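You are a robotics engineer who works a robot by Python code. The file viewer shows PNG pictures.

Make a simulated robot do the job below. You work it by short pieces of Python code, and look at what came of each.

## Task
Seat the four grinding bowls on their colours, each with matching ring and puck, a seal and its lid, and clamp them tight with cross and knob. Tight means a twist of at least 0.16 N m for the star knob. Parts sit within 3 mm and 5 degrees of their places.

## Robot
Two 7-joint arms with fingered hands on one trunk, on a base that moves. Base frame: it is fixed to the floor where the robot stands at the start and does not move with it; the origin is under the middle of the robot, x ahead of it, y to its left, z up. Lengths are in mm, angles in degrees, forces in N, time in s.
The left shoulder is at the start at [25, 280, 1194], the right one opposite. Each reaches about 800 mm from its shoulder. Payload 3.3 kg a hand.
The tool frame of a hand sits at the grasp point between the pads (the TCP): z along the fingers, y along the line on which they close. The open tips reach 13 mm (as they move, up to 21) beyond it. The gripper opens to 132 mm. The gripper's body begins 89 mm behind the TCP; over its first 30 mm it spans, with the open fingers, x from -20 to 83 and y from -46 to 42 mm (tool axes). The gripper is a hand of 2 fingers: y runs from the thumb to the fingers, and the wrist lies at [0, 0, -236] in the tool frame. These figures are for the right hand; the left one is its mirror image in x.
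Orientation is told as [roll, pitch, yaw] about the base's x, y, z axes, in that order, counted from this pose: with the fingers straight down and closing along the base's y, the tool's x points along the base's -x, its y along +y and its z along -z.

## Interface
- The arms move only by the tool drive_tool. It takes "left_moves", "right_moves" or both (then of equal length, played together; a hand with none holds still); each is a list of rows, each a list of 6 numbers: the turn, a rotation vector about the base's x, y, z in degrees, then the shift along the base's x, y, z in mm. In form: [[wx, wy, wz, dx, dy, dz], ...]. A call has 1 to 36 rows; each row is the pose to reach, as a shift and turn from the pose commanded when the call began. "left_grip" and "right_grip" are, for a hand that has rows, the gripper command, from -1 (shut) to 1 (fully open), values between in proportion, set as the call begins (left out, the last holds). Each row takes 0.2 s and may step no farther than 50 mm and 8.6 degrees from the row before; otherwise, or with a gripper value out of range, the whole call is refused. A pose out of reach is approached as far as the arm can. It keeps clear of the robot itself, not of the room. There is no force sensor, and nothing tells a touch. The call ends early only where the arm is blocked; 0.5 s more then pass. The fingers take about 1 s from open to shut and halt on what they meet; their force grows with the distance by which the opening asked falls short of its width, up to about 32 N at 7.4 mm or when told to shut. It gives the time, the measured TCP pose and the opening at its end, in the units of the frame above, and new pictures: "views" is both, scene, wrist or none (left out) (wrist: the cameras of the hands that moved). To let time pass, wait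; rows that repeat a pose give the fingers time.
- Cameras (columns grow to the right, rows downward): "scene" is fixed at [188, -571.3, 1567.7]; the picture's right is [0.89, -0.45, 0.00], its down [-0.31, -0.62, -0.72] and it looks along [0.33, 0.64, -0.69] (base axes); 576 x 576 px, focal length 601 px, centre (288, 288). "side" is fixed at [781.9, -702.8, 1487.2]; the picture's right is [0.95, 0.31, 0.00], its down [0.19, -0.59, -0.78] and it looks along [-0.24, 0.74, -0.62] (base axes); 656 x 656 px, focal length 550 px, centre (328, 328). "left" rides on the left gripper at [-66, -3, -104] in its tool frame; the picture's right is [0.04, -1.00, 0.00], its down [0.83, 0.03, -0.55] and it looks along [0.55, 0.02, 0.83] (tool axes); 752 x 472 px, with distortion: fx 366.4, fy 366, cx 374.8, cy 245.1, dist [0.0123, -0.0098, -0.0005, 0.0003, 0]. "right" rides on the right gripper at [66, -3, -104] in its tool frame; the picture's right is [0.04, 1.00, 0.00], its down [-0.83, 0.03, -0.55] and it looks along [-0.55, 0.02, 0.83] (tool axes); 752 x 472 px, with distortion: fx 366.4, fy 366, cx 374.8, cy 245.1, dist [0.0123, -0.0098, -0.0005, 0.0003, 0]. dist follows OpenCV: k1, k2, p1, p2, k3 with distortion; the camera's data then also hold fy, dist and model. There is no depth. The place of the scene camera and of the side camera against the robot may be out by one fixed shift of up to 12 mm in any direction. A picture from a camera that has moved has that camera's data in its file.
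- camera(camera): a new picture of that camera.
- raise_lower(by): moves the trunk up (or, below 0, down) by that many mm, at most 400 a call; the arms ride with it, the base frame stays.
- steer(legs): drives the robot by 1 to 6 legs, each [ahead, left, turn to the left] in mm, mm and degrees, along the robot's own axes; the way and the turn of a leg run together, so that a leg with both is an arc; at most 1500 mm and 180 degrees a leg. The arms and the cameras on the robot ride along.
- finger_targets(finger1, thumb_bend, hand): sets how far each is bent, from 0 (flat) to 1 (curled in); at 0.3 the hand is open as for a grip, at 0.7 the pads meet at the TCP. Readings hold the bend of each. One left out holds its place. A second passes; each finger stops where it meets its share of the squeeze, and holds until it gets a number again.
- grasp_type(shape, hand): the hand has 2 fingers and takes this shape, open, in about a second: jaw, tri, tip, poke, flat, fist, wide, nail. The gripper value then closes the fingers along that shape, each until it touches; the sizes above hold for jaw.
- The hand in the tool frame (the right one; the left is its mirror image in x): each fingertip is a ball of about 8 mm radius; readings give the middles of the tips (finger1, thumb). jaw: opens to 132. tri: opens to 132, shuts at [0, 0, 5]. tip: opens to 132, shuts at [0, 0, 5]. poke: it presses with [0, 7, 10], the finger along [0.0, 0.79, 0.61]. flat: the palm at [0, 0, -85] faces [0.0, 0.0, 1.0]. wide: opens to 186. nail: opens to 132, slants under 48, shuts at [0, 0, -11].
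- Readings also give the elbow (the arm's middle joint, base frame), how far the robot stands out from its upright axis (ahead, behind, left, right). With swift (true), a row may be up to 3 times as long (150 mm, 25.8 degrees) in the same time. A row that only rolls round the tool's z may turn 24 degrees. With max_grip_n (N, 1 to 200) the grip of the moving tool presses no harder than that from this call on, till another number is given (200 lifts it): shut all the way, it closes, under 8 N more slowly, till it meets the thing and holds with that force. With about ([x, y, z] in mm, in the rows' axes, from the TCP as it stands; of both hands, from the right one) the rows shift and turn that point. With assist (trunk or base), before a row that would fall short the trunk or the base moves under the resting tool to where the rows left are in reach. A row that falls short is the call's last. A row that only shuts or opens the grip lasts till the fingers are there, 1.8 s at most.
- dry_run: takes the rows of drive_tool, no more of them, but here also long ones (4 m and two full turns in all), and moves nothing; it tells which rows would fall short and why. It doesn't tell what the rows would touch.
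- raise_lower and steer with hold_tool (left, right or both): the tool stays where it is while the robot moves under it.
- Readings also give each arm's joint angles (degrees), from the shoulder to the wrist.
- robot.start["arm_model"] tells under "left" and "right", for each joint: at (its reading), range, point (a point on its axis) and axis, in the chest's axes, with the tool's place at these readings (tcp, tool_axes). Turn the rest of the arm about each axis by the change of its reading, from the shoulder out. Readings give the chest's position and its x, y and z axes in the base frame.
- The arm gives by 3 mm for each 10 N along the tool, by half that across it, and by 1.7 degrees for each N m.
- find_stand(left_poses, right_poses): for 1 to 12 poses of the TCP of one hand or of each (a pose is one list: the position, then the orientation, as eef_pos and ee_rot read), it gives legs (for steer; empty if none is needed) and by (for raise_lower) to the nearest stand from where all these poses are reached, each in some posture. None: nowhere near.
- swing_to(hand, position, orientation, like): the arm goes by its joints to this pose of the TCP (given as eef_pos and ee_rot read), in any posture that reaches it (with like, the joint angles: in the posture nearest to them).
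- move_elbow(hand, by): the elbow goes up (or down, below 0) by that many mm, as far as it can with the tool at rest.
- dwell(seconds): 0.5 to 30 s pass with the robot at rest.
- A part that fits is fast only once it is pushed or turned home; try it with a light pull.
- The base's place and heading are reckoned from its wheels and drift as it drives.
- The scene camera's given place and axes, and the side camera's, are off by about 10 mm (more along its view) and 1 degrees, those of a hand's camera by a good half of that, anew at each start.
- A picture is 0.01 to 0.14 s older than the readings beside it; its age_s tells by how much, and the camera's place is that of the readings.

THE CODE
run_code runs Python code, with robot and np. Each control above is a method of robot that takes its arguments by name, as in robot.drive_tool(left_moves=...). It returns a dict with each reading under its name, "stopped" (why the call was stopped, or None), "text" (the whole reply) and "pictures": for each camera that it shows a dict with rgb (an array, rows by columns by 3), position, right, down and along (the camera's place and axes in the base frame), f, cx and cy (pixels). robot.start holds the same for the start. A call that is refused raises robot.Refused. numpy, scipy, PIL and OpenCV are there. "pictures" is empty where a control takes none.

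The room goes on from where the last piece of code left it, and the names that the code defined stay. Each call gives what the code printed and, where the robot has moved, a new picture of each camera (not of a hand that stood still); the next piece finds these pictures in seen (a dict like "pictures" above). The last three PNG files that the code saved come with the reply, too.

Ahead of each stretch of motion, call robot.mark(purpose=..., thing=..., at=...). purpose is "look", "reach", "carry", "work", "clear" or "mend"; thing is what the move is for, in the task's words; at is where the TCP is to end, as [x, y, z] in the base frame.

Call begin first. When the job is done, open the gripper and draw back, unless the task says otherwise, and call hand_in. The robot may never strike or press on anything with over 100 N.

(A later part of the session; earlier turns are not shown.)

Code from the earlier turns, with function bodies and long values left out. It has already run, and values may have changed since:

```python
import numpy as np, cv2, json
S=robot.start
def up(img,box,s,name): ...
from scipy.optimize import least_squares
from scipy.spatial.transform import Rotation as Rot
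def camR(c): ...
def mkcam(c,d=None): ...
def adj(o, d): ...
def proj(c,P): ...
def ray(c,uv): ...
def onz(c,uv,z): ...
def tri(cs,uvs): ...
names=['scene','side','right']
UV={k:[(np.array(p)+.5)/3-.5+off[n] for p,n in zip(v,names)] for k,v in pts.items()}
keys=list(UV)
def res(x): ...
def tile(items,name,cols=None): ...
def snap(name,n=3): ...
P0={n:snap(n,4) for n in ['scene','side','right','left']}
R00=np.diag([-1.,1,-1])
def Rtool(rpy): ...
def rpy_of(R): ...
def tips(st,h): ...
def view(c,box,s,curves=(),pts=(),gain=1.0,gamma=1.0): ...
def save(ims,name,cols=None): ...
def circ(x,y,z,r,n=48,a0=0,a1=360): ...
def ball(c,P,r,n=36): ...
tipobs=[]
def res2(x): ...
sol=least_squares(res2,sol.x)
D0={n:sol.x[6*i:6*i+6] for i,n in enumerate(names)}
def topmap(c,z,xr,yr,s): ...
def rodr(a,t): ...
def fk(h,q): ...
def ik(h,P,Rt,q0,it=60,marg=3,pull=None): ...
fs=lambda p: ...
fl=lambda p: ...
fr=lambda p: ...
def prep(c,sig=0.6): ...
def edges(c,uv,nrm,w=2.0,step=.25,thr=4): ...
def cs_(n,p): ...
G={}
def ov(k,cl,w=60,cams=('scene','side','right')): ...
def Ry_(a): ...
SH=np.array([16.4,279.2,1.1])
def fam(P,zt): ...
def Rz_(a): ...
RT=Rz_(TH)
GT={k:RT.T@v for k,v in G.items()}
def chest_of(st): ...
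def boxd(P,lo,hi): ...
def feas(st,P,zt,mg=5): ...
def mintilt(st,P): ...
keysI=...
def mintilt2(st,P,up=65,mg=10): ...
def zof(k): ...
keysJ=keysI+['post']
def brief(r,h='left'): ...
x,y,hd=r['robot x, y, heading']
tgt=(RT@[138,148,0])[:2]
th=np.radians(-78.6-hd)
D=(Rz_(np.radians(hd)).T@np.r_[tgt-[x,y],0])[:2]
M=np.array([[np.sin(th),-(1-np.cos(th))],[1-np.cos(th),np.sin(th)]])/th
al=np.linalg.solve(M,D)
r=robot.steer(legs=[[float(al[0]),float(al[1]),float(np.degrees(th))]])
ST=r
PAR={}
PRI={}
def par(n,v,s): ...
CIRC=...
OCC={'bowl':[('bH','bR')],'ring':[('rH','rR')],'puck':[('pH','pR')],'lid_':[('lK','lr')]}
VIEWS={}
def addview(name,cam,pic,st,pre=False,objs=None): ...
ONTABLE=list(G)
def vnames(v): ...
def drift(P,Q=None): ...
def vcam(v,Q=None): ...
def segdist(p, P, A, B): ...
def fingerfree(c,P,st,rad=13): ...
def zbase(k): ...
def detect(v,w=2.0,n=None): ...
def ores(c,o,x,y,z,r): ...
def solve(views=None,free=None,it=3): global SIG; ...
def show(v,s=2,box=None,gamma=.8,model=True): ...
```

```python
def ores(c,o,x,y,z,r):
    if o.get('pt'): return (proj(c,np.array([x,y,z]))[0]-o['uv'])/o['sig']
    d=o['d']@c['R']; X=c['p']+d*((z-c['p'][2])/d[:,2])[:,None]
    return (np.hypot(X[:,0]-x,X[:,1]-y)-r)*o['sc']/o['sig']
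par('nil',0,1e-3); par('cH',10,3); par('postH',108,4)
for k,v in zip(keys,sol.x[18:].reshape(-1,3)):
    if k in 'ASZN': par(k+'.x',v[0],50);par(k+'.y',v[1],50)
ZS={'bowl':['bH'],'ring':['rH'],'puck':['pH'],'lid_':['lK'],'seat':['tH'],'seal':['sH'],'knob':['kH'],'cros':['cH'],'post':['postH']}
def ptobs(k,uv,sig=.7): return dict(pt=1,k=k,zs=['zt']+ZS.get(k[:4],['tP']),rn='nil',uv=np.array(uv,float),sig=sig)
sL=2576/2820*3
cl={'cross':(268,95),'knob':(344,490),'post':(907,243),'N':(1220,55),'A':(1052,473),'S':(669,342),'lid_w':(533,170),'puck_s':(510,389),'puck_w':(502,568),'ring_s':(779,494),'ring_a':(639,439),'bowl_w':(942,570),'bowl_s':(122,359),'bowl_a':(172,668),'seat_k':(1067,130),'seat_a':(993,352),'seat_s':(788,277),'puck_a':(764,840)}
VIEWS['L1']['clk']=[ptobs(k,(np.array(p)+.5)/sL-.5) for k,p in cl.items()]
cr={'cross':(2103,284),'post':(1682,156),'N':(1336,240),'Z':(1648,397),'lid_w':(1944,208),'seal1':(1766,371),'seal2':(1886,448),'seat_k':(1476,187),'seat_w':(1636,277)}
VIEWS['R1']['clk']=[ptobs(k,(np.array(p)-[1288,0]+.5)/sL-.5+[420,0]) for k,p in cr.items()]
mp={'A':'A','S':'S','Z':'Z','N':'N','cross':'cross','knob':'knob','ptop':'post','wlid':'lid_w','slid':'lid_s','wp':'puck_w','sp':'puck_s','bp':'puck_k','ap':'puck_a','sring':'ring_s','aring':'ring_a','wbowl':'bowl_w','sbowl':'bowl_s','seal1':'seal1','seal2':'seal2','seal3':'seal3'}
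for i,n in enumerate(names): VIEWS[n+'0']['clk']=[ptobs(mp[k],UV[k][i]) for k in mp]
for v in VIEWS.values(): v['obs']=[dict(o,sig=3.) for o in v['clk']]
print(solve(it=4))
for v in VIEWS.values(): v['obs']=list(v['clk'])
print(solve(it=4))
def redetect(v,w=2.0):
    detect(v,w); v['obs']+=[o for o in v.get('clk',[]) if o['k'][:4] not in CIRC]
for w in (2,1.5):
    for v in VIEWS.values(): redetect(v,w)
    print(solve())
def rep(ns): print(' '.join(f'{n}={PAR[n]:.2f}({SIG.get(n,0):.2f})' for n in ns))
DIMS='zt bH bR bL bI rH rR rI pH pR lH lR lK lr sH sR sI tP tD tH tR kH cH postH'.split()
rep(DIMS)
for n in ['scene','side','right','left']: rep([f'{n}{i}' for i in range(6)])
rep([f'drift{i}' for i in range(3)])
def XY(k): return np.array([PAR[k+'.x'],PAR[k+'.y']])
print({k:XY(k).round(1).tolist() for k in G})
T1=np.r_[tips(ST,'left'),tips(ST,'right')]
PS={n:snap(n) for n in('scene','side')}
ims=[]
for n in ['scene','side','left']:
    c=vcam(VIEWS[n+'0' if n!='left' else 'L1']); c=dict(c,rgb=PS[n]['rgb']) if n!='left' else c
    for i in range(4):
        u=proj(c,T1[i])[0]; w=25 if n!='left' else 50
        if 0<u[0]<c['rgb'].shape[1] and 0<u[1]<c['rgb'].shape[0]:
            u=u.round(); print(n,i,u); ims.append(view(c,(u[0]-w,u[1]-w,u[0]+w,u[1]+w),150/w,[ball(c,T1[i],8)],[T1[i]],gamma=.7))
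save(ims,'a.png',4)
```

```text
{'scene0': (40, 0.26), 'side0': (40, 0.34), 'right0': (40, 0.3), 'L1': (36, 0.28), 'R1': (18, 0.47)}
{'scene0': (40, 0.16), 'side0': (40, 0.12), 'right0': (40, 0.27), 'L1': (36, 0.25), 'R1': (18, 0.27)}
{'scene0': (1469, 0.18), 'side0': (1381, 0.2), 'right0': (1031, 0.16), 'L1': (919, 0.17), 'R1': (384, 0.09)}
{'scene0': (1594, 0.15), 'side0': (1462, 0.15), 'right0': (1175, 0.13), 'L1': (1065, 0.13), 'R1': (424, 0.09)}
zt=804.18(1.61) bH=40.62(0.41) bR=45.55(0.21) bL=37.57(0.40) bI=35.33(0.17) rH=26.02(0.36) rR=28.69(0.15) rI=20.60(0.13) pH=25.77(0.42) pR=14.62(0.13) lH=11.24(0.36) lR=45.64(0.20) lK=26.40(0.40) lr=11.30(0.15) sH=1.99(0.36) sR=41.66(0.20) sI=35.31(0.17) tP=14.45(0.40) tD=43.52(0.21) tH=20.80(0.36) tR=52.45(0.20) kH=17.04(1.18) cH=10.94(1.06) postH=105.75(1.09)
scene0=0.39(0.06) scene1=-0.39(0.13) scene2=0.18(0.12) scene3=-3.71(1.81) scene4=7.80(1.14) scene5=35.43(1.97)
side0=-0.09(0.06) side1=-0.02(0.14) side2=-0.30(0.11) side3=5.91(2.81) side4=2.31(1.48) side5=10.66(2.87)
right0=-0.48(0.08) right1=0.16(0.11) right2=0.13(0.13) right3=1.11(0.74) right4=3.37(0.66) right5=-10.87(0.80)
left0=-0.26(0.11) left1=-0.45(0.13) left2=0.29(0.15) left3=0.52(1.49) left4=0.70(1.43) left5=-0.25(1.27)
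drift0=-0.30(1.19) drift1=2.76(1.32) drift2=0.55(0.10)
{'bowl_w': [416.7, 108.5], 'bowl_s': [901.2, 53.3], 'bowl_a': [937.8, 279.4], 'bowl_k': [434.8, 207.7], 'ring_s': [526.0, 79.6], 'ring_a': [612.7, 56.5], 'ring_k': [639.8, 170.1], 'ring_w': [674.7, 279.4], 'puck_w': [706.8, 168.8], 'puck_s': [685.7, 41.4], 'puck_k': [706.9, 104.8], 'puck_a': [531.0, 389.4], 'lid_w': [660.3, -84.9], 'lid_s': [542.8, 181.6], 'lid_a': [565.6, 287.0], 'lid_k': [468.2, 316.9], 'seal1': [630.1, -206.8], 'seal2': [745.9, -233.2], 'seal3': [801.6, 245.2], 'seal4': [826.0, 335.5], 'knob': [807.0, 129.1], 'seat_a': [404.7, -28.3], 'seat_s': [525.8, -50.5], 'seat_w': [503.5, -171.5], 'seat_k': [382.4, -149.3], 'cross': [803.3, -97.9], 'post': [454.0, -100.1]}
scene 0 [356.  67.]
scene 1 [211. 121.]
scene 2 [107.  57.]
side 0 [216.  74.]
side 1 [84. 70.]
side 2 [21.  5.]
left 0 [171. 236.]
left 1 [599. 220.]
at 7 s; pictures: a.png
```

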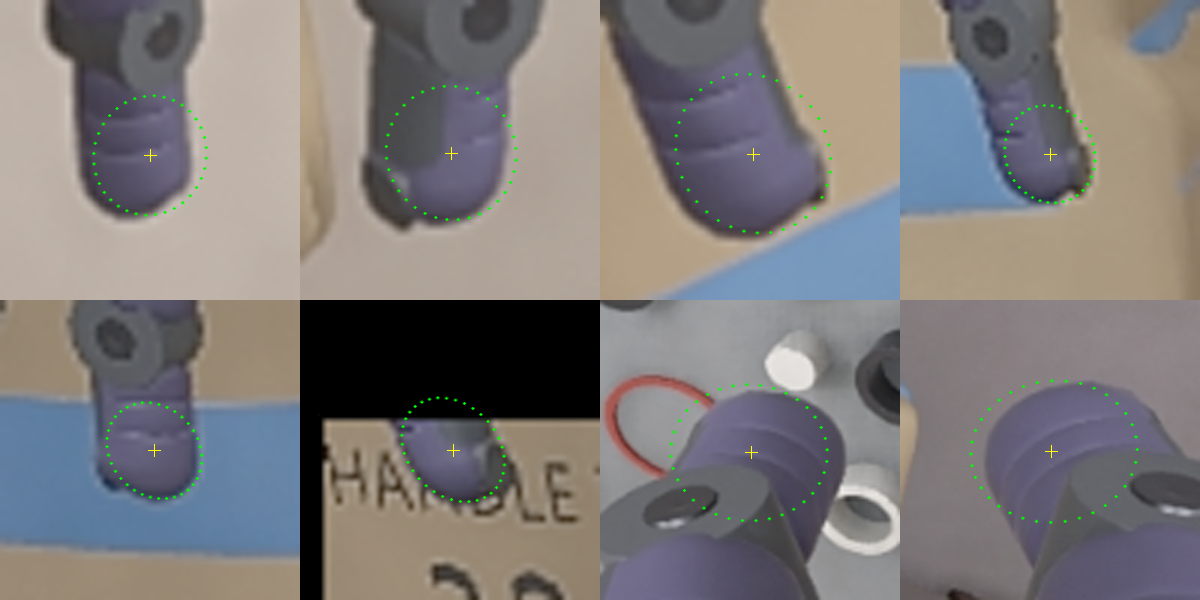

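```python
c=vcam(VIEWS['L1'])
VIEWS['L1']['pts']=[(T1[0],proj(c,T1[0])[0]+[5.5,1.5],1.5,False),(T1[1],proj(c,T1[1])[0]+[5,1],1.5,False)]
for n,lst in [('scene',[(0,(-14,2)),(1,(-9,3)),(2,(-4,3))]),('side',[(0,(-4,-1)),(1,(-2,0)),(2,(0,0))])]:
    c=vcam(VIEWS[n+'0'])
    for i,d in lst: VIEWS[n+'0']['pts'].append((T1[i],proj(c,T1[i])[0]+np.array(d)/6,1.0,False))
print(solve()); rep(DIMS); rep([f'left{i}' for i in range(6)])
def chest(st=None):
    st=st or ST; return np.array(st['chest position']),np.array(st['chest axes']).T
def RR(yaw,tilt=0):
    """yaw of the hand; tilt about the closing axis: + makes the fingers point towards the camera side"""
    return Rz_(np.radians(yaw))@Ry_(-np.radians(tilt))@R00
def sols(P,R,dz=0):
    c,Rc=chest(); c=c+[0,0,dz]; Pc=Rc.T@(np.array(P,float)-c); Rr=Rc.T@R
    F=fam(Pc,Rr[:,2])
    if F is None: return None
    q7=np.degrees(np.arctan2(np.cross(F['y6'],Rr[:,0])@(-Rr[:,2]),F['y6']@Rr[:,0]))
    E=F['E']@Rc.T+c
    q=np.c_[F['q'],q7]; ok=(q[:,2]<-30)
    if not ok.any(): return None
    return q[ok],F['mg'][ok],E[ok]
def best(P,R,dz=0):
    s=sols(P,R,dz)
    if s is None: return None
    q,mg,E=s; i=mg.argmax(); return dict(q=q[i].round(0).tolist(),mg=round(mg[i]),q7=(round(q[:,6].min()),round(q[:,6].max())),Ev=round((E@RT[:,1]).max()))
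print(best(ST['left_eef_pos'],Rtool(ST['left_ee_rot'])),ST['left_joint angles'])
zt=PAR['zt']
for k in ['bowl_w','bowl_k','bowl_s','bowl_a','seat_w','seat_k','seat_s','seat_a','ring_s','ring_a','ring_k','ring_w','puck_a','puck_w','lid_k','lid_w','seal1','seal2','seal3','seal4','knob','cross','post']:
    print(k,best(np.r_[XY(k),zof(k)+5],RR(0)))
OB={'bowl':[(41,46)],'ring':[(27,29)],'puck':[(27,15)],'lid_':[(11,46),(27,11.5)],'seal':[(4,42)],'knob':[(17,21)],'post':[(108,5)],'seat':[(21,54)]}
def clear(k,yaw,half,zlow,others=None,P=None):
    """side clearance of both fingers (tip centres at +-half) from things higher than zlow"""
    p=XY(k) if P is None else np.array(P[:2]); y=np.array([-np.sin(np.radians(yaw)),np.cos(np.radians(yaw))]); m=99
    for k2 in (others or ONTABLE):
        if k2==k or k2[:4] not in OB: continue
        for h,r in OB[k2[:4]]:
            if h+(PAR[k2+'.z'] if k2+'.z' in PAR else 0)>zlow:
                for s in(1,-1):
                    for hh in (half,half+4): m=min(m,np.linalg.norm(p+s*hh*y-XY(k2))-r-9)
    return m
for k in ['bowl_w','bowl_k','bowl_s','bowl_a']: print(k,{a:round(clear(k,a,64,18)) for a in range(0,180,10)})
```

```text
{'scene0': (1594, 0.16), 'side0': (1462, 0.15), 'right0': (1175, 0.13), 'L1': (1065, 0.13), 'R1': (424, 0.09)}
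zt=803.04(1.16) bH=40.77(0.39) bR=45.66(0.16) bL=37.66(0.38) bI=35.41(0.14) rH=26.11(0.35) rR=28.75(0.13) rI=20.65(0.12) pH=25.87(0.41) pR=14.65(0.12) lH=11.29(0.36) lR=45.74(0.14) lK=26.48(0.39) lr=11.32(0.14) sH=2.01(0.36) sR=41.75(0.15) sI=35.39(0.14) tP=14.47(0.39) tD=43.62(0.16) tH=20.83(0.34) tR=52.57(0.12) kH=17.07(1.19) cH=10.96(1.06) postH=105.95(1.04)
left0=-0.29(0.09) left1=-0.44(0.11) left2=0.35(0.13) left3=-1.11(0.55) left4=0.26(0.52) left5=-0.87(0.57)
{'q': [149.0, 21.0, -113.0, 113.0, -68.0, 50.0, -89.0], 'mg': 16, 'q7': (-92, -79), 'Ev': 163} [139.6, 23.1, -98.0, 112.2, -83.7, 46.4, -91.5]
bowl_w {'q': [24.0, 46.0, -103.0, 118.0, -35.0, -65.0, -61.0], 'mg': 26, 'q7': (-157, -25), 'Ev': 419}
bowl_k {'q': [8.0, 53.0, -120.0, 117.0, 37.0, -61.0, -117.0], 'mg': 27, 'q7': (-161, -101), 'Ev': 468}
bowl_s None
bowl_a None
seat_w {'q': [69.0, 31.0, -112.0, 82.0, -55.0, -14.0, -52.0], 'mg': 29, 'q7': (-78, -37), 'Ev': 120}
seat_k {'q': [71.0, 13.0, -119.0, 88.0, -56.0, -18.0, -28.0], 'mg': 28, 'q7': (-51, 175), 'Ev': 190}
seat_s {'q': [61.0, 50.0, -112.0, 108.0, -51.0, -30.0, -51.0], 'mg': 33, 'q7': (-69, -41), 'Ev': 232}
seat_a {'q': [64.0, 25.0, -123.0, 113.0, -57.0, -38.0, -18.0], 'mg': 24, 'q7': (-29, 179), 'Ev': 311}
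ring_s {'q': [-18.0, 55.0, -36.0, 112.0, -44.0, -51.0, -97.0], 'mg': 32, 'q7': (-97, -63), 'Ev': 351}
ring_a {'q': [3.0, 68.0, -58.0, 102.0, -39.0, -32.0, -93.0], 'mg': 42, 'q7': (-101, -73), 'Ev': 340}
ring_k {'q': [-25.0, 78.0, -53.0, 103.0, -12.0, -24.0, -105.0], 'mg': 41, 'q7': (-109, -93), 'Ev': 377}
ring_w {'q': [-12.0, 80.0, -95.0, 92.0, 17.0, -11.0, -105.0], 'mg': 52, 'q7': (-114, -96), 'Ev': 393}
puck_a {'q': [-28.0, 60.0, -107.0, 90.0, 49.0, -26.0, -118.0], 'mg': 35, 'q7': (-137, -105), 'Ev': 468}
puck_w {'q': [8.0, 82.0, -89.0, 92.0, -9.0, -10.0, -101.0], 'mg': 52, 'q7': (-153, -93), 'Ev': 420}
lid_k {'q': [-22.0, 57.0, -103.0, 104.0, 47.0, -41.0, -129.0], 'mg': 37, 'q7': (-149, -113), 'Ev': 473}
lid_w {'q': [53.0, 54.0, -102.0, 74.0, -44.0, -10.0, -83.0], 'mg': 40, 'q7': (-113, -65), 'Ev': 225}
seal1 {'q': [60.0, 23.0, -117.0, 32.0, -45.0, 13.0, -81.0], 'mg': 30, 'q7': (-141, -57), 'Ev': 83}
seal2 None
seal3 {'q': [-10.0, 76.0, -80.0, 61.0, -0.0, 15.0, -105.0], 'mg': 56, 'q7': (-125, 179), 'Ev': 395}
seal4 {'q': [-28.0, 63.0, -58.0, 33.0, -1.0, 33.0, -117.0], 'mg': 31, 'q7': (-149, 99), 'Ev': 383}
knob {'q': [15.0, 73.0, -83.0, 61.0, -22.0, 11.0, -109.0], 'mg': 59, 'q7': (-180, 179), 'Ev': 338}
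cross None
post {'q': [76.0, 30.0, -123.0, 108.0, -54.0, -24.0, -29.0], 'mg': 24, 'q7': (-41, 155), 'Ev': 239}
bowl_w {0: -19, 10: -11, 20: 0, 30: 11, 40: 23, 50: 21, 60: 13, 70: 8, 80: 8, 90: 13, 100: 21, 110: 31, 120: 22, 130: 10, 140: -1, 150: -12, 160: -19, 170: -22}
bowl_k {0: -19, 10: -11, 20: 0, 30: 11, 40: 23, 50: 34, 60: 29, 70: 24, 80: 23, 90: 27, 100: 36, 110: 33, 120: 22, 130: 10, 140: -1, 150: -12, 160: -19, 170: -22}
bowl_s {0: 99, 10: 99, 20: 99, 30: 99, 40: 99, 50: 99, 60: 99, 70: 99, 80: 99, 90: 99, 100: 99, 110: 99, 120: 99, 130: 99, 140: 99, 150: 99, 160: 99, 170: 99}
bowl_a {0: 99, 10: 99, 20: 99, 30: 99, 40: 99, 50: 99, 60: 99, 70: 99, 80: 99, 90: 99, 100: 99, 110: 99, 120: 99, 130: 99, 140: 99, 150: 99, 160: 99, 170: 99}
at 7 s; pictures: none, as the robot has not moved
```

```python
def yt_of(R):
    y=R[:,1]; yaw=np.degrees(np.arctan2(-y[0],y[1])); M=Rz_(np.radians(yaw)).T@R
    return yaw,np.degrees(np.arctan2(M[0,2],-M[2,2]))
CMD=dict(p=np.array(ST['left_eef_pos']),R=Rtool(ST['left_ee_rot'])); CMD['yt']=list(yt_of(CMD['R']))
def plan(wps,blend=40,v=44,w=8.0,a0=9,a1=6):
    """wps: [x,y,z,yaw,tilt] after the commanded pose; rounded corners, eased ends"""
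    P=[np.r_[CMD['p'],CMD['yt']]]+[np.array(x,float) for x in wps]
    bl=blend if np.ndim(blend) else [blend]*(len(P)-2)
    pts=[P[0]]
    def line(a,b): pts.extend(a+(b-a)*t for t in np.linspace(0,1,60)[1:])
    for i in range(1,len(P)-1):
        l0=max(np.linalg.norm((P[i]-P[i-1])[:3]),1e-6);l1=max(np.linalg.norm((P[i+1]-P[i])[:3]),1e-6)
        a=P[i]+(P[i-1]-P[i])*min(bl[i-1]/l0,.5 if i>1 else .9); b=P[i]+(P[i+1]-P[i])*min(bl[i-1]/l1,.5 if i<len(P)-2 else .9)
        line(pts[-1],a); pts.extend((1-t)**2*a+2*t*(1-t)*P[i]+t*t*b for t in np.linspace(0,1,40)[1:])
    line(pts[-1],P[-1]); pts=np.array(pts); d=np.diff(pts,axis=0)
    ds=np.maximum(np.linalg.norm(d[:,:3],axis=1),np.linalg.norm(d[:,3:],axis=1)*v/w)+1e-9
    s=np.r_[0,np.cumsum(ds)]; L=s[-1]; g=np.linspace(0,L,2001); gm=(g[1:]+g[:-1])/2
    vel=np.minimum(v,np.minimum(np.sqrt(2*a0*gm)+1,np.sqrt(2*a1*(L-gm))+.5))
    T=np.r_[0,np.cumsum(np.diff(g)/vel)]; n=max(1,int(np.ceil(T[-1])))
    sk=np.interp(np.linspace(0,T[-1],n+1)[1:],T,g)
    return np.stack([np.interp(sk,s,pts[:,j]) for j in range(5)],1)
def rows_of(tr): return [list(map(float,np.r_[np.degrees(Rot.from_matrix(RR(*x[3:])@CMD['R'].T).as_rotvec()),x[:3]-CMD['p']].round(3))) for x in tr]
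def check(tr,show=True):
    m=[best(x[:3],RR(*x[3:])) for x in tr]
    r=robot.dry_run(left_moves=rows_of(tr[:36])); ok=r['text'].startswith('every row')
    if show or not ok: print(len(tr),'rows; margins',[x and x['mg'] for x in m][::2],'q7',[x and x['q'][6] for x in m][::4],r['text'].split('\n')[0])
    return ok
def go(tr,grip=None,force=False,**kw):
    global ST
    assert len(tr)<=36
    if not force: assert check(tr,False)
    if grip is not None: kw['left_grip']=float(grip)
    r=robot.drive_tool(left_moves=rows_of(tr),**kw); ST=r
    x=tr[-1]; CMD.update(p=x[:3].copy(),R=RR(*x[3:]),yt=list(x[3:]))
    e=np.array(r['left_eef_pos'])-CMD['p']; er=np.degrees(Rot.from_matrix(Rtool(r['left_ee_rot'])@CMD['R'].T).as_rotvec())
    print('t',r['time'],'n',len(tr),'stop',r['stopped'],'pos',r['left_eef_pos'],'err',e.round(1),er.round(1),'gap',r['left_finger_gap'],'tips',r['left_fingertips'],'q',np.round(r['left_joint angles']).astype(int).tolist(),'Ev',round(np.dot(r['left_elbow'],RT[:,1])),'chest z',r['chest position'][2])
    extra=[k for k in r if k not in S and k!='pictures']
    if extra or r['stopped']: print({k:r[k] for k in extra}, r['text'][:300] if r['stopped'] else '')
    return r
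zt=PAR['zt']; b=XY('bowl_w')
tr=plan([[500,-90,990,0,0],[470,70,905,40,0],[*b,zt+70,45,0]],blend=[170,50])
print(tr.round(0)); check(tr)
```

```text
[[ 401. -143. 1319.  -76.   -0.]
 [ 404. -141. 1306.  -73.   -0.]
 [ 410. -137. 1286.  -69.   -0.]
 [ 419. -133. 1259.  -63.   -0.]
 [ 429. -128. 1226.  -55.   -0.]
 [ 439. -122. 1193.  -47.   -0.]
 [ 449. -117. 1159.  -39.   -0.]
 [ 459. -111. 1126.  -32.   -0.]
 [ 468. -104. 1094.  -24.   -0.]
 [ 475.  -95. 1063.  -16.   -0.]
 [ 482.  -83. 1034.   -8.   -0.]
 [ 486.  -69. 1006.   -0.   -0.]
 [ 488.  -51.  981.    7.   -0.]
 [ 488.  -28.  959.   15.   -0.]
 [ 483.    2.  941.   23.    0.]
 [ 477.   30.  926.   30.    0.]
 [ 468.   57.  911.   36.    0.]
 [ 455.   78.  897.   40.    0.]
 [ 441.   92.  887.   43.    0.]
 [ 429.  101.  880.   44.    0.]
 [ 421.  107.  875.   45.    0.]
 [ 418.  109.  873.   45.    0.]]
22 rows; margins [19, 17, 12, 3, 9, 10, 8, 10, 10, 13, 16] q7 [-86.0, -60.0, -32.0, -9.0, -167.0, -156.0] every row is in reach
at 7 s; pictures: scene, side
```

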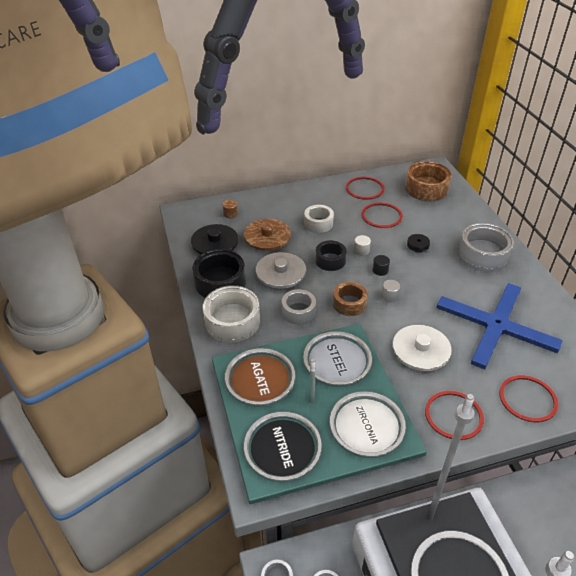

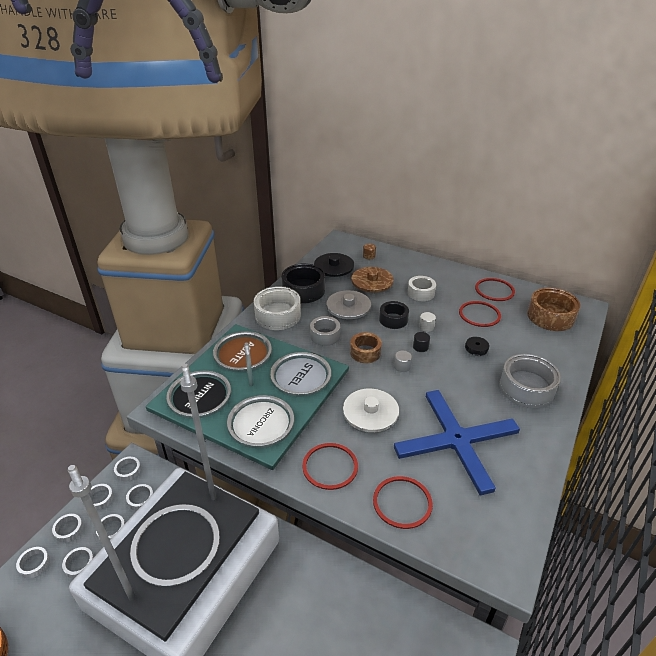

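```python
def gv(gap): return float(np.clip(gap/66-1,-1,1))
tr=plan([[525,-140,990,-5,0],[500,50,905,35,0],[*b,zt+70,45,0]],blend=[170,60])
robot.mark(purpose='reach',thing='zirconia grinding bowl',at=[float(b[0]),float(b[1]),zt+32])
r=go(tr,grip=gv(114))
v=addview('L2','left',snap('left',2),ST)
save(show(v,2),'a.png')
```

```text
t 12.2 n 22 stop None pos [415.4, 109.8, 875.0] err [-2.8  0.8  2. ] [ 0.1  0.2 -0.3] gap 113.7 tips [[0.4, 65.8, 5.4], [0.4, -66.0, 4.9]] q [47, 33, -126, 129, -62, -65, 34] Ev 125 chest z 1395.3
{"left joints allow a turn about the tool's z of": [220.0, -160.0]}
at 12 s; pictures: scene, left, side, a.png
```

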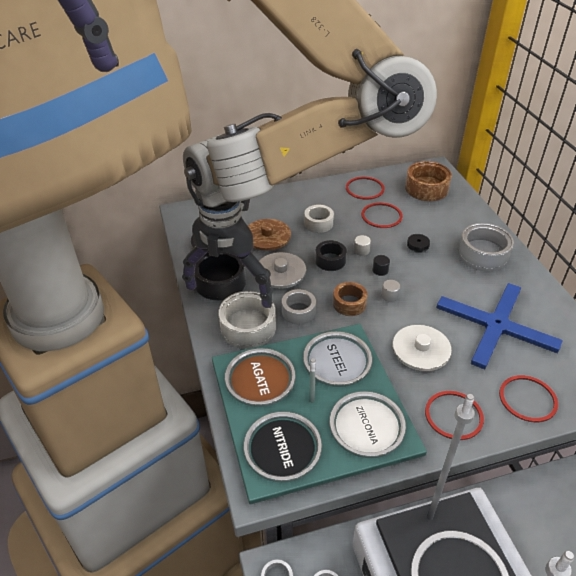

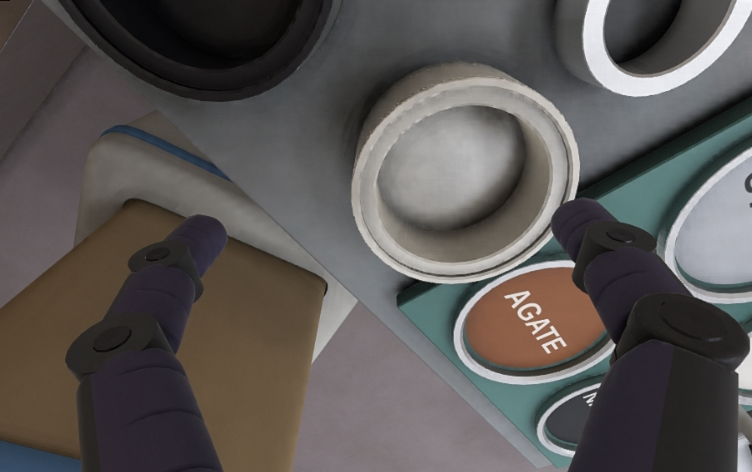

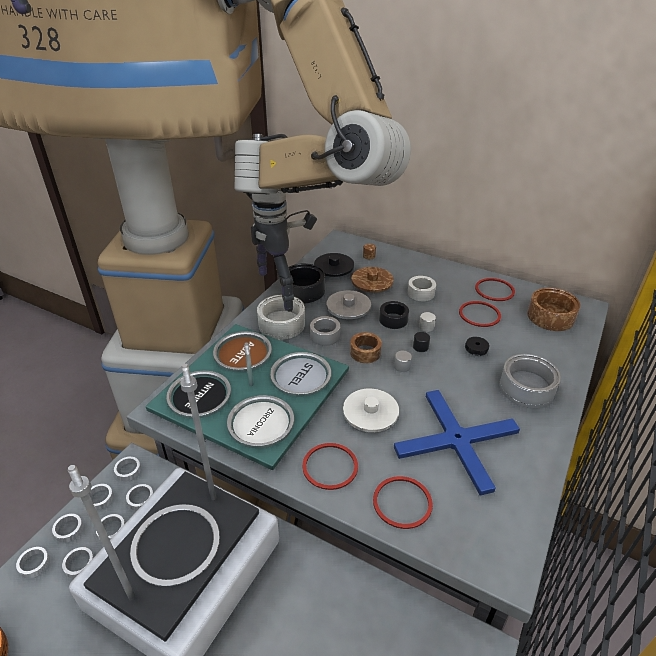

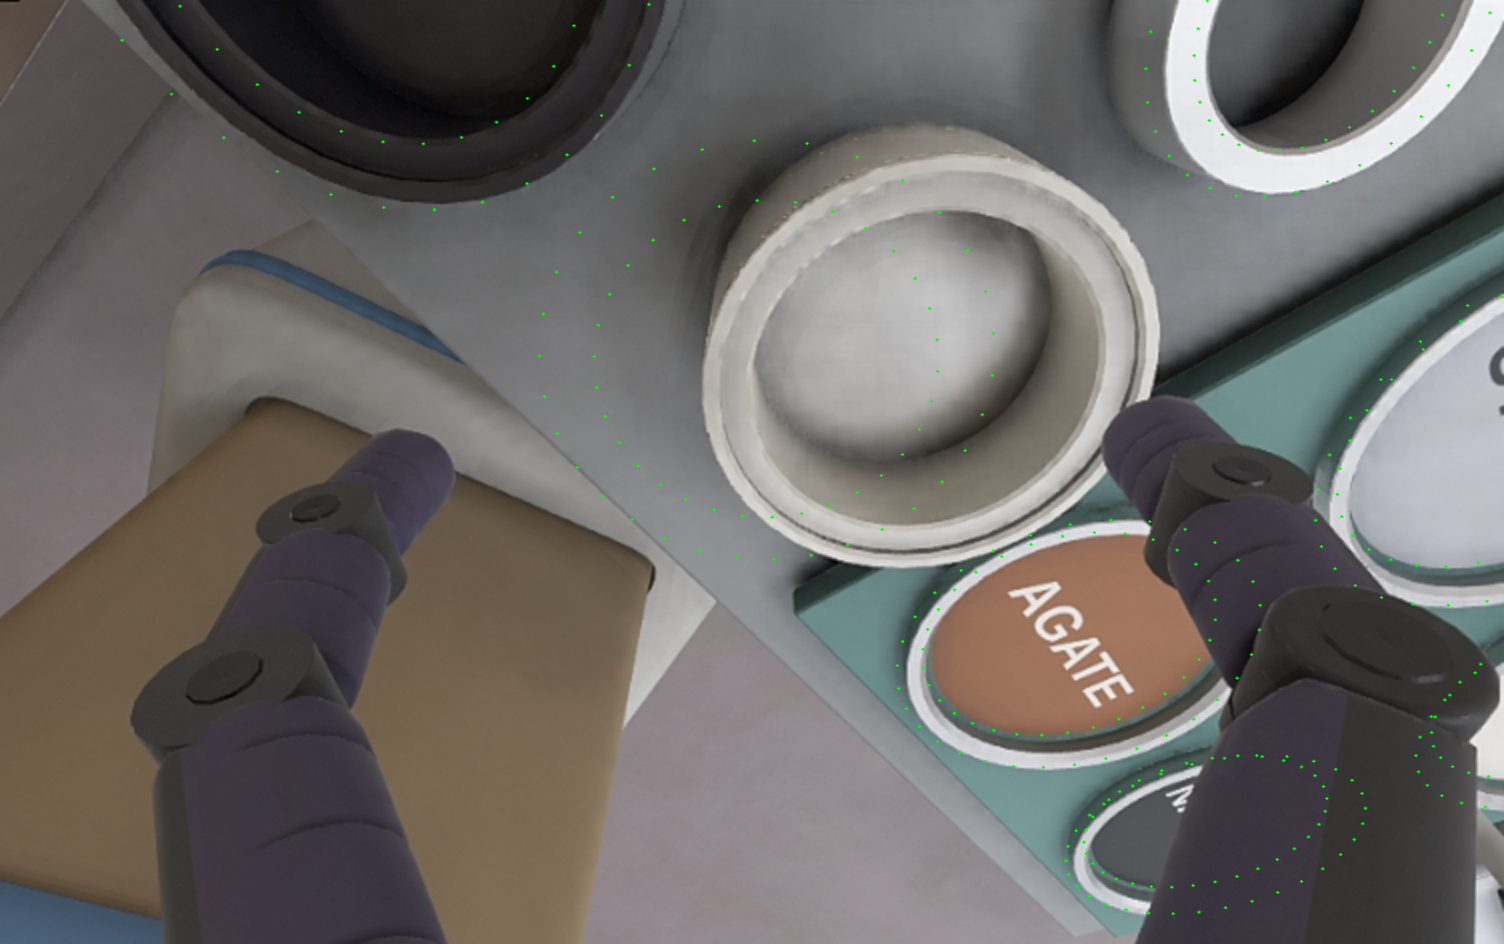

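```python
def newinst(k,new,xy,z=None,views=()):
    par(new+'.x',xy[0],30);par(new+'.y',xy[1],30)
    if z is not None: par(new+'.z',z,1.5)
    if k in ONTABLE: ONTABLE.remove(k)
    ONTABLE.append(new)
    for v in views: v['objs']=[o for o in v['objs'] if o!=k]+[new]
v=VIEWS['L2']; c=vcam(v)
p=onz(c,[(352,190),(579,168),(455,283),(478,77)],zt+41); print(p, p.mean(0))
newinst('bowl_w','bowl_w2',p.mean(0)[:2],views=[v])
v['clk']=[ptobs('A',(397,300),1.0)]
st=robot.camera(camera='scene'); print(st.get('left_eef_pos'),st.keys())
for w in (4,3,2):
    redetect(v,w); print(solve())
rep(DIMS); rep([f'left{i}' for i in range(6)]); rep([f'L2.{i}' for i in range(6)]); print(XY('bowl_w'),XY('bowl_w2'))
ims=[]
for n in('scene','side'):
    c=dict(vcam(VIEWS[n+'0']),rgb=snap(n,2)['rgb']); u=proj(c,np.r_[XY('bowl_w2'),zt+20])[0].round()
    ims.append(view(c,(u[0]-45,u[1]-45,u[0]+45,u[1]+45),5,[circ(*XY('bowl_w2'),PAR['zt']+41,46)]))
    d=np.abs(c['rgb'].astype(int)-P0[n]['rgb']).max(2); ims.append(cv2.resize(np.dstack([np.clip(d*4,0,255).astype(np.uint8)]*3),(560,560)))
save(ims,'b.png',2)
save(show(v,2),'a.png')
```

```text
[[410.83403268 119.02601643 844.03860213]
 [477.11894509  59.41129884 844.03860213]
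 [406.35968197  50.93587862 844.03860213]
 [471.85471197 114.16662664 844.03860213]] [441.54184293  85.88495513 844.03860213]
None dict_keys(['stopped', 'text', 'taken', 'pictures'])
{'scene0': (1594, 0.16), 'side0': (1462, 0.15), 'right0': (1175, 0.14), 'L1': (1065, 0.13), 'R1': (424, 0.1), 'L2': (244, 2.42)}
{'scene0': (1594, 0.16), 'side0': (1462, 0.16), 'right0': (1175, 0.13), 'L1': (1065, 0.12), 'R1': (424, 0.09), 'L2': (273, 1.29)}
{'scene0': (1594, 0.17), 'side0': (1462, 0.16), 'right0': (1175, 0.13), 'L1': (1065, 0.13), 'R1': (424, 0.1), 'L2': (320, 0.32)}
zt=803.47(0.66) bH=40.52(0.35) bR=45.55(0.11) bL=37.35(0.35) bI=35.47(0.10) rH=25.95(0.31) rR=28.58(0.10) rI=20.82(0.10) pH=25.74(0.40) pR=14.65(0.12) lH=11.19(0.35) lR=45.71(0.12) lK=26.38(0.38) lr=11.32(0.14) sH=2.04(0.36) sR=41.73(0.13) sI=35.38(0.13) tP=14.33(0.36) tD=43.66(0.13) tH=20.87(0.30) tR=52.51(0.08) kH=17.03(1.19) cH=10.99(1.06) postH=105.87(1.02)
left0=-0.17(0.07) left1=-0.62(0.08) left2=0.44(0.11) left3=-1.13(0.52) left4=0.54(0.48) left5=-0.87(0.42)
L2.0=0.01(0.06) L2.1=-0.02(0.06) L2.2=-0.05(0.05) L2.3=-0.23(0.29) L2.4=0.06(0.29) L2.5=0.04(0.28)
[419.90504485 107.84669036] [437.8373275  83.8790243]
at 12 s; pictures: b.png, a.png
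```

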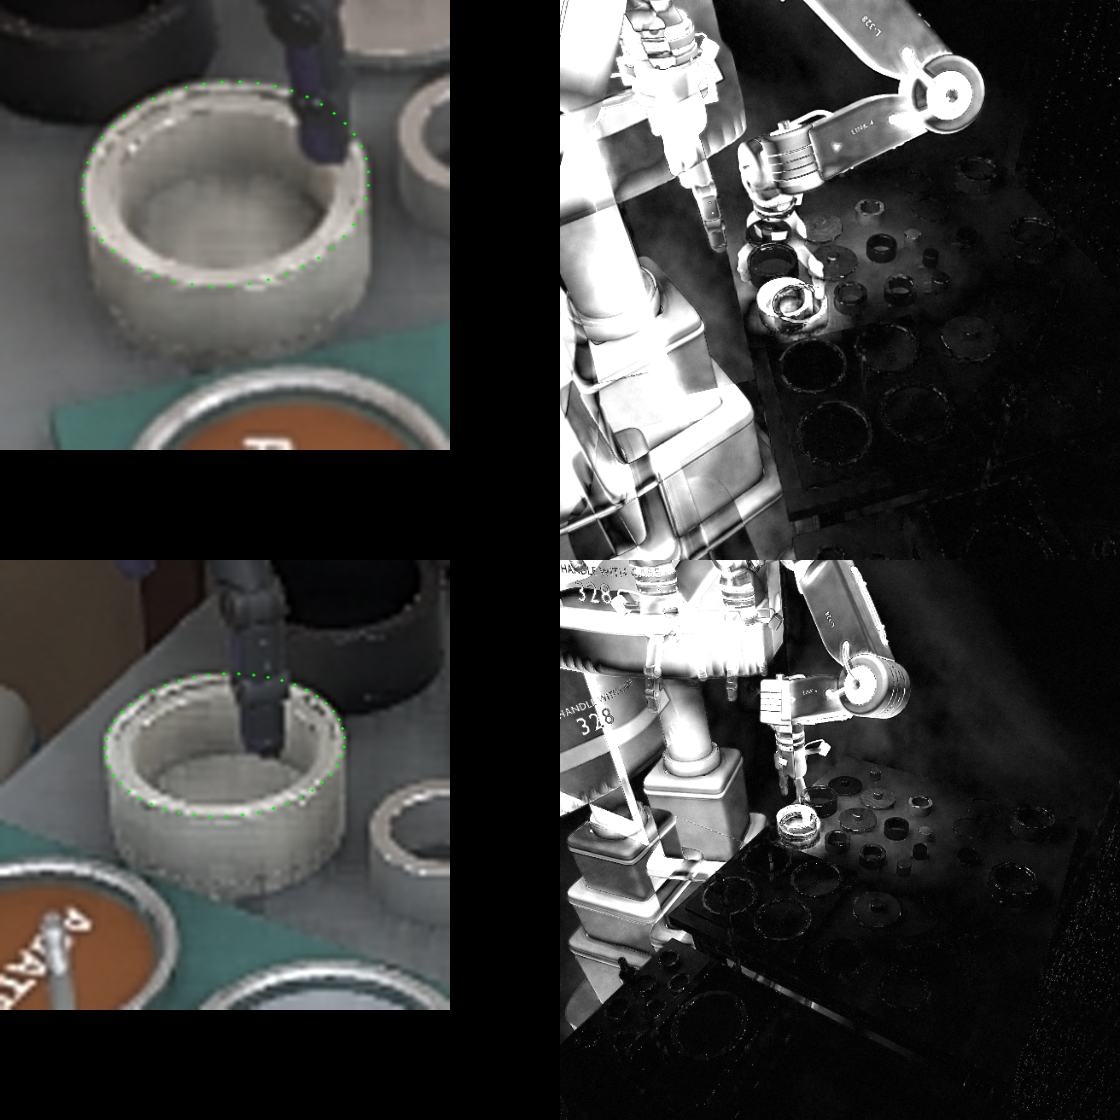

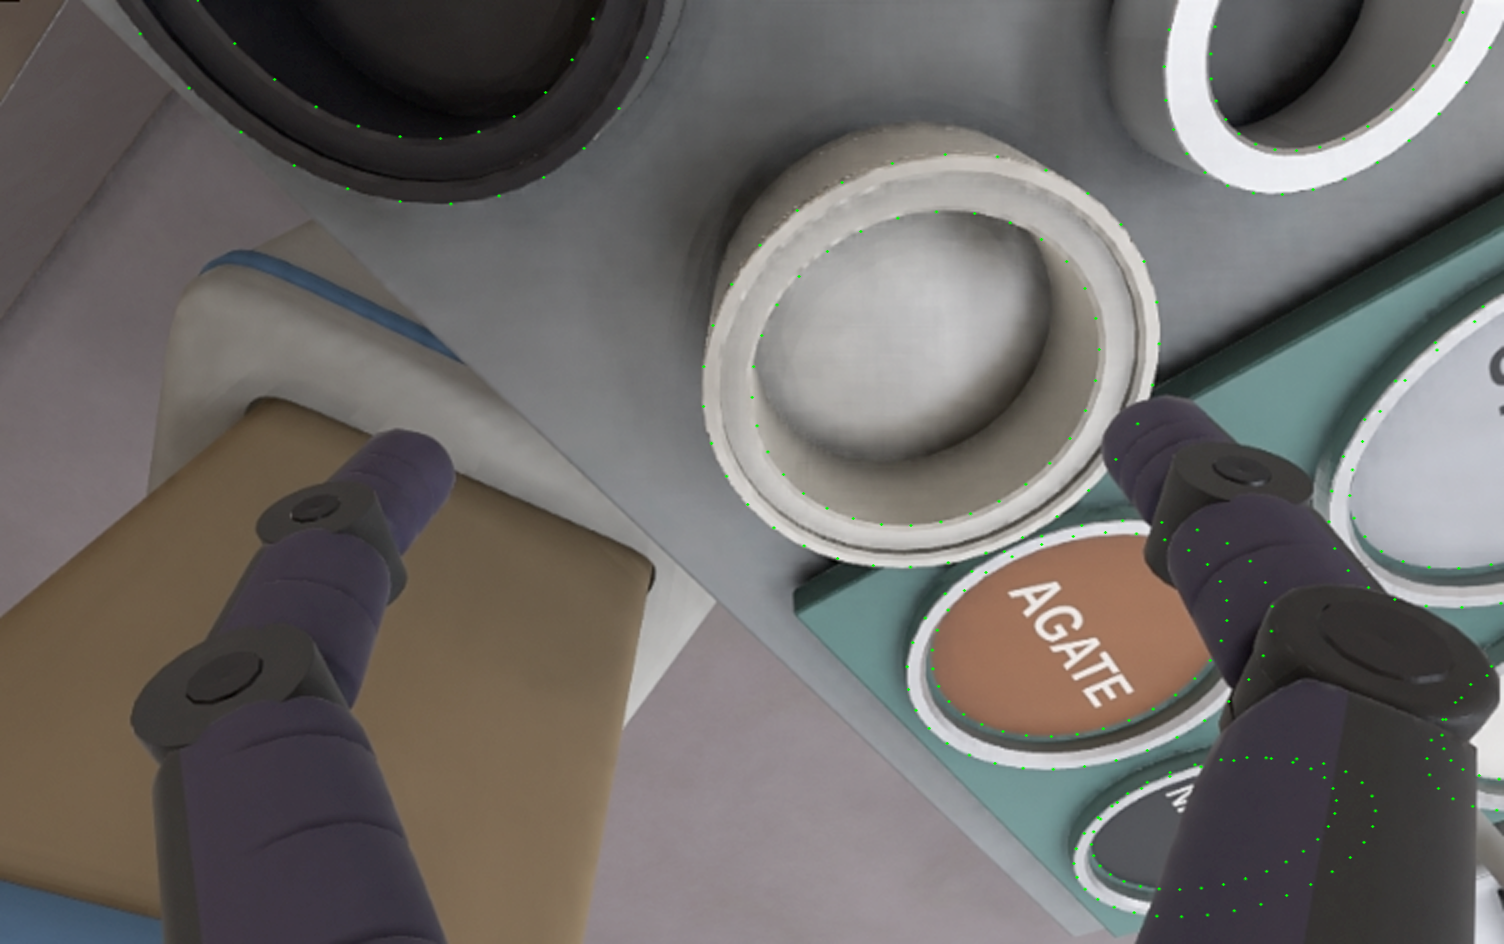

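```python
for w in (2,1.5):
    for vv in VIEWS.values(): redetect(vv,w)
    q=solve()
print(q); rep(DIMS); rep([f'left{i}' for i in range(6)]); print(XY('bowl_w2'))
zt=PAR['zt']
def ERR(): return np.array(ST['left_eef_pos'])-CMD['p']
def here(): return np.r_[CMD['p'],CMD['yt']]
def grip(gap=None,n=None,rows=1):
    kw={} if n is None else dict(max_grip_n=n)
    return go(np.array([here()]*rows),grip=-1 if gap is None else gv(gap),force=True,**kw)
b=XY('bowl_w2'); e=ERR(); print(clear('bowl_w2',45,66,18))
robot.mark(purpose='reach',thing='zirconia grinding bowl',at=[float(b[0]),float(b[1]),zt+37])
tr=plan([[*(b-e[:2]),zt+66-e[2],45,0],[*(b-e[:2]),zt+37-e[2],45,0]],blend=10,v=20)
r=go(tr)
v=addview('L3','left',snap('left',2),ST); redetect(v,3); print(solve()); redetect(v,2); print(solve()); print(XY('bowl_w2'),ST['left_eef_pos'])
save(show(v,1.5),'a.png')
```

```text
{'scene0': (1591, 0.16), 'side0': (1455, 0.15), 'right0': (1180, 0.13), 'L1': (1071, 0.12), 'R1': (424, 0.1), 'L2': (303, 0.25)}
zt=803.52(0.66) bH=40.53(0.35) bR=45.52(0.11) bL=37.31(0.35) bI=35.46(0.10) rH=25.96(0.31) rR=28.56(0.10) rI=20.78(0.10) pH=25.77(0.40) pR=14.64(0.12) lH=11.21(0.35) lR=45.69(0.12) lK=26.41(0.38) lr=11.34(0.14) sH=2.11(0.35) sR=41.71(0.13) sI=35.39(0.13) tP=14.30(0.36) tD=43.67(0.13) tH=20.84(0.30) tR=52.51(0.08) kH=17.04(1.19) cH=11.02(1.06) postH=105.86(1.02)
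left0=-0.18(0.07) left1=-0.63(0.08) left2=0.43(0.11) left3=-1.10(0.52) left4=0.52(0.48) left5=-0.85(0.42)
[437.77676026  83.91851413]
22.824648195544583
t 13.7 n 6 stop None pos [439.0, 83.4, 840.4] err [-1.5  0.3  1.8] [ 0.1  0.1 -0.3] gap 113.7 tips [[0.0, 65.5, 5.5], [0.4, -66.0, 4.9]] q [46, 42, -124, 120, -39, -58, 3] Ev 159 chest z 1395.7
{"left joints allow a turn about the tool's z of": [190.0, -360.0]} 
{'scene0': (1591, 0.17), 'side0': (1455, 0.16), 'right0': (1180, 0.14), 'L1': (1071, 0.12), 'R1': (424, 0.1), 'L2': (303, 0.23), 'L3': (236, 1.04)}
{'scene0': (1591, 0.17), 'side0': (1455, 0.16), 'right0': (1180, 0.14), 'L1': (1071, 0.12), 'R1': (424, 0.1), 'L2': (303, 0.21), 'L3': (301, 0.4)}
[438.12018822  84.36250455] [439.0, 83.4, 840.4]
at 14 s; pictures: scene, left, side, a.png
```

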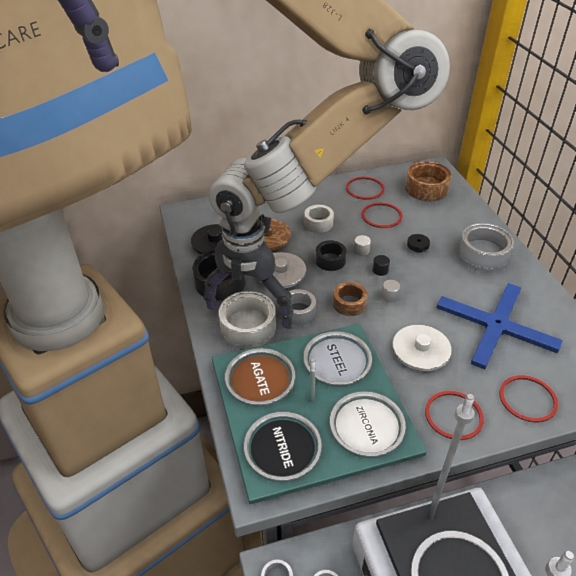

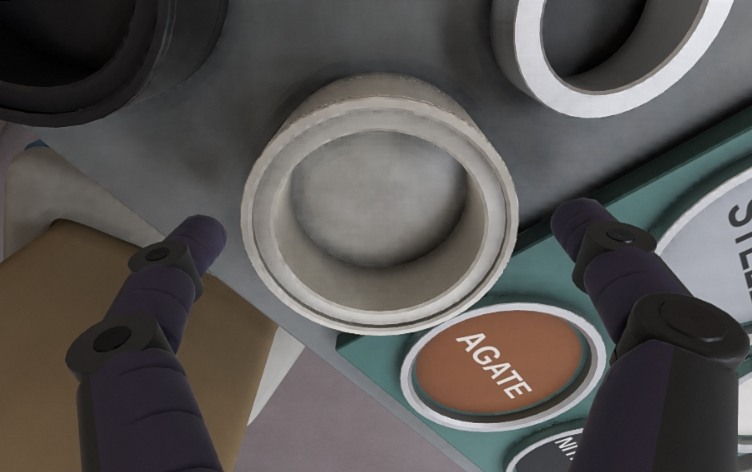

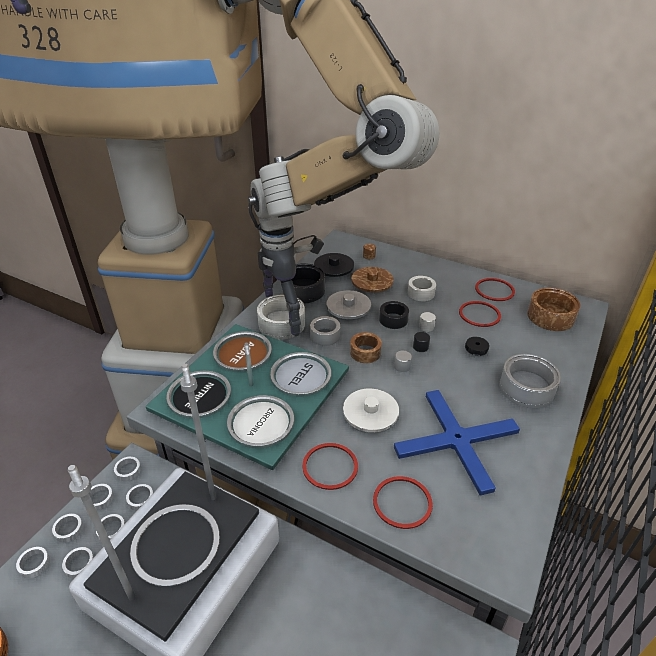

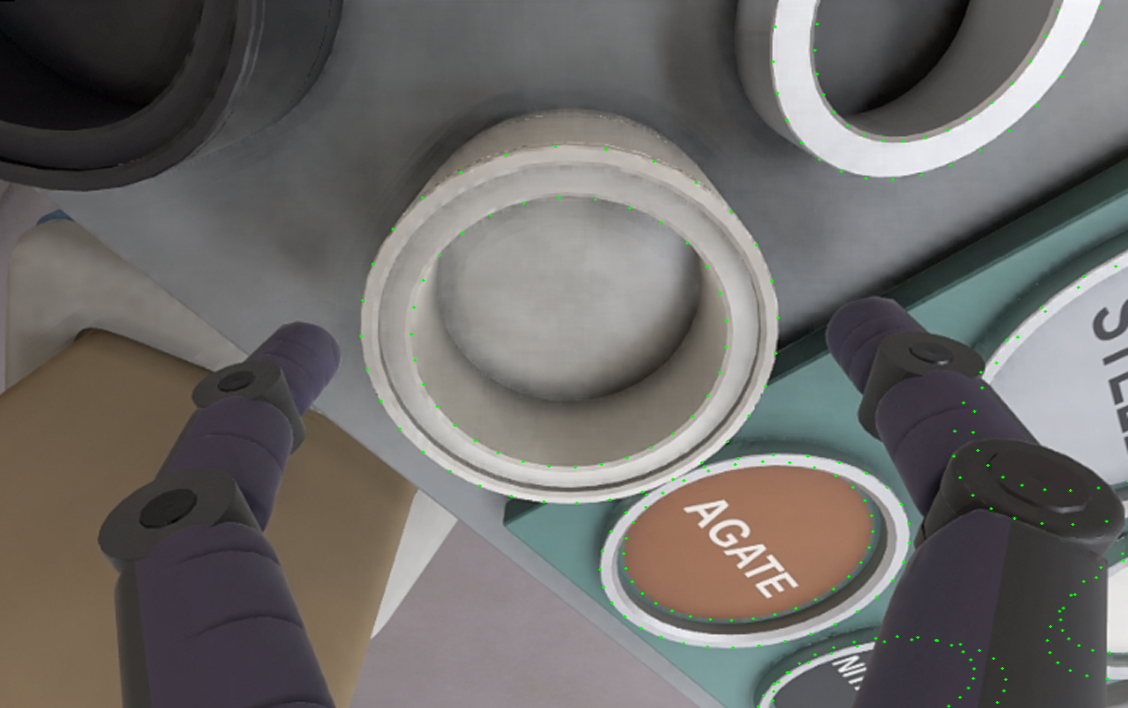

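```python
def lcam(pic): return adj(mkcam(pic),np.array([PAR[f'left{i}'] for i in range(6)]))
def pose_pts(x,z,r,n):
    Rm=Rot.from_rotvec(np.radians([x[3],x[4],0])).as_matrix(); L=circ(0,0,z,r,n); return L@Rm.T+x[:3],(L-[0,0,z])/r@Rm.T,Rm
def fitobj(c,circles,x0,sig=(5,5,5,3,3),ws=(8,4,2.5),st=None,mask=None,rad=11,verbose=True):
    """circles: (z,r,side). pose x,y,z(base of part),tilt about x,y"""
    st=st or ST; x0=np.array(x0,float); x=x0.copy(); sig=np.array(sig,float)
    for w in ws:
        obs=[]
        for z,r,side in circles:
            P,rd,Rm=pose_pts(x,z,r,int(np.clip(r*3,36,90))); vd=(P-c['p'])[:,:2]; far=(rd[:,:2]*vd).sum(1)/np.linalg.norm(vd,axis=1)
            m=(np.ones(len(P),bool) if side==0 else far*np.sign(side)>abs(side)-1+1e-9)&fingerfree(c,P,st,rad)
            if mask: m&=mask(P)
            if m.sum()<3: continue
            P=P[m];rd=rd[m];uv=proj(c,P); tg=proj(c,P+np.cross(Rm[:,2],rd)*.1)-uv; tg/=np.linalg.norm(tg,axis=1,keepdims=True); nr=np.c_[tg[:,1],-tg[:,0]]
            sc=np.abs(((proj(c,P+rd*.1)-uv)*nr).sum(1))/.1
            e,ok,g=edges(c,uv,nr,w,thr=3)
            if ok.sum()>2: obs.append((z,r,ray(c,e[ok]),sc[ok],e[ok]))
        def f(x):
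            Rm=Rot.from_rotvec(np.radians([x[3],x[4],0])).as_matrix(); o=(c['p']-x[:3])@Rm; rr=[]
            for z,r,d,sc,_ in obs:
                d=d@Rm; X=o+d*((z-o[2])/d[:,2])[:,None]; e=(np.hypot(X[:,0],X[:,1])-r)*sc
                s=max(.7,w/4); rr.append(np.sign(e)*np.sqrt(np.log1p((e/s)**2))*.6)
            return np.concatenate(rr+[(x-x0)/sig])
        s=least_squares(f,x); x=s.x
    n=sum(len(o[2]) for o in obs)
    if verbose: print('fit',x.round(2),'n',n,'med',np.median(np.abs(s.fun[:-5])).round(2))
    fitobj.curves=[pose_pts(x,z,r,48)[0] for z,r,_ in circles]; fitobj.e=np.concatenate([o[4] for o in obs]) if obs else np.zeros((0,2))
    return x
def intool(P,st=None):
    st=st or ST; return Rtool(st['left_ee_rot']).T@(np.array(P)-st['left_eef_pos'])
def fromtool(p,st=None):
    st=st or ST; return np.array(st['left_eef_pos'])+Rtool(st['left_ee_rot'])@np.array(p)
def CB(): return [(PAR['bH'],PAR['bR'],0),(PAR['bL'],PAR['bI'],0)]
robot.mark(purpose='carry',thing='zirconia grinding bowl',at=[*map(float,XY('seat_w')),zt+51])
r=grip()
c=lcam(snap('left',2)); x=fitobj(c,CB(),[*XY('bowl_w2'),zt,0,0]); print('in tool',intool(x[:3]).round(1))
x=fitobj(c,CB(),[*x[:2],zt,0,0],sig=(5,5,.01,.01,.01)); HOLD=intool(x[:3]); print('in tool',HOLD.round(1))
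save(view(c,(180,30,580,370),3.5,fitobj.curves+[(circ(*x[:2],zt+9,35.4),(255,0,0)),(circ(*x[:2],zt+40.5,42.5),(0,0,255)),(circ(*x[:2],zt+4,46),(255,0,0))],gamma=.8),'a.png')
```

```text
t 15.8 n 1 stop None pos [439.2, 83.4, 840.4] err [-1.3  0.3  1.8] [ 0.1  0.1 -0.3] gap 81.0 tips [[0.0, 47.6, 6.1], [0.1, -50.6, 5.3]] q [46, 42, -124, 120, -39, -58, 3] Ev 159 chest z 1395.7
{"left joints allow a turn about the tool's z of": [190.0, -360.0]} 
fit [441.03  80.2  800.95  -2.41  -2.32] n 134 med 0.5
in tool [ 1.  -3.6 39.4]
fit [442.59  81.78 803.52   0.    -0.  ] n 157 med 0.62
in tool [-1.3 -3.6 36.9]
at 16 s; pictures: scene, left, side, a.png
```

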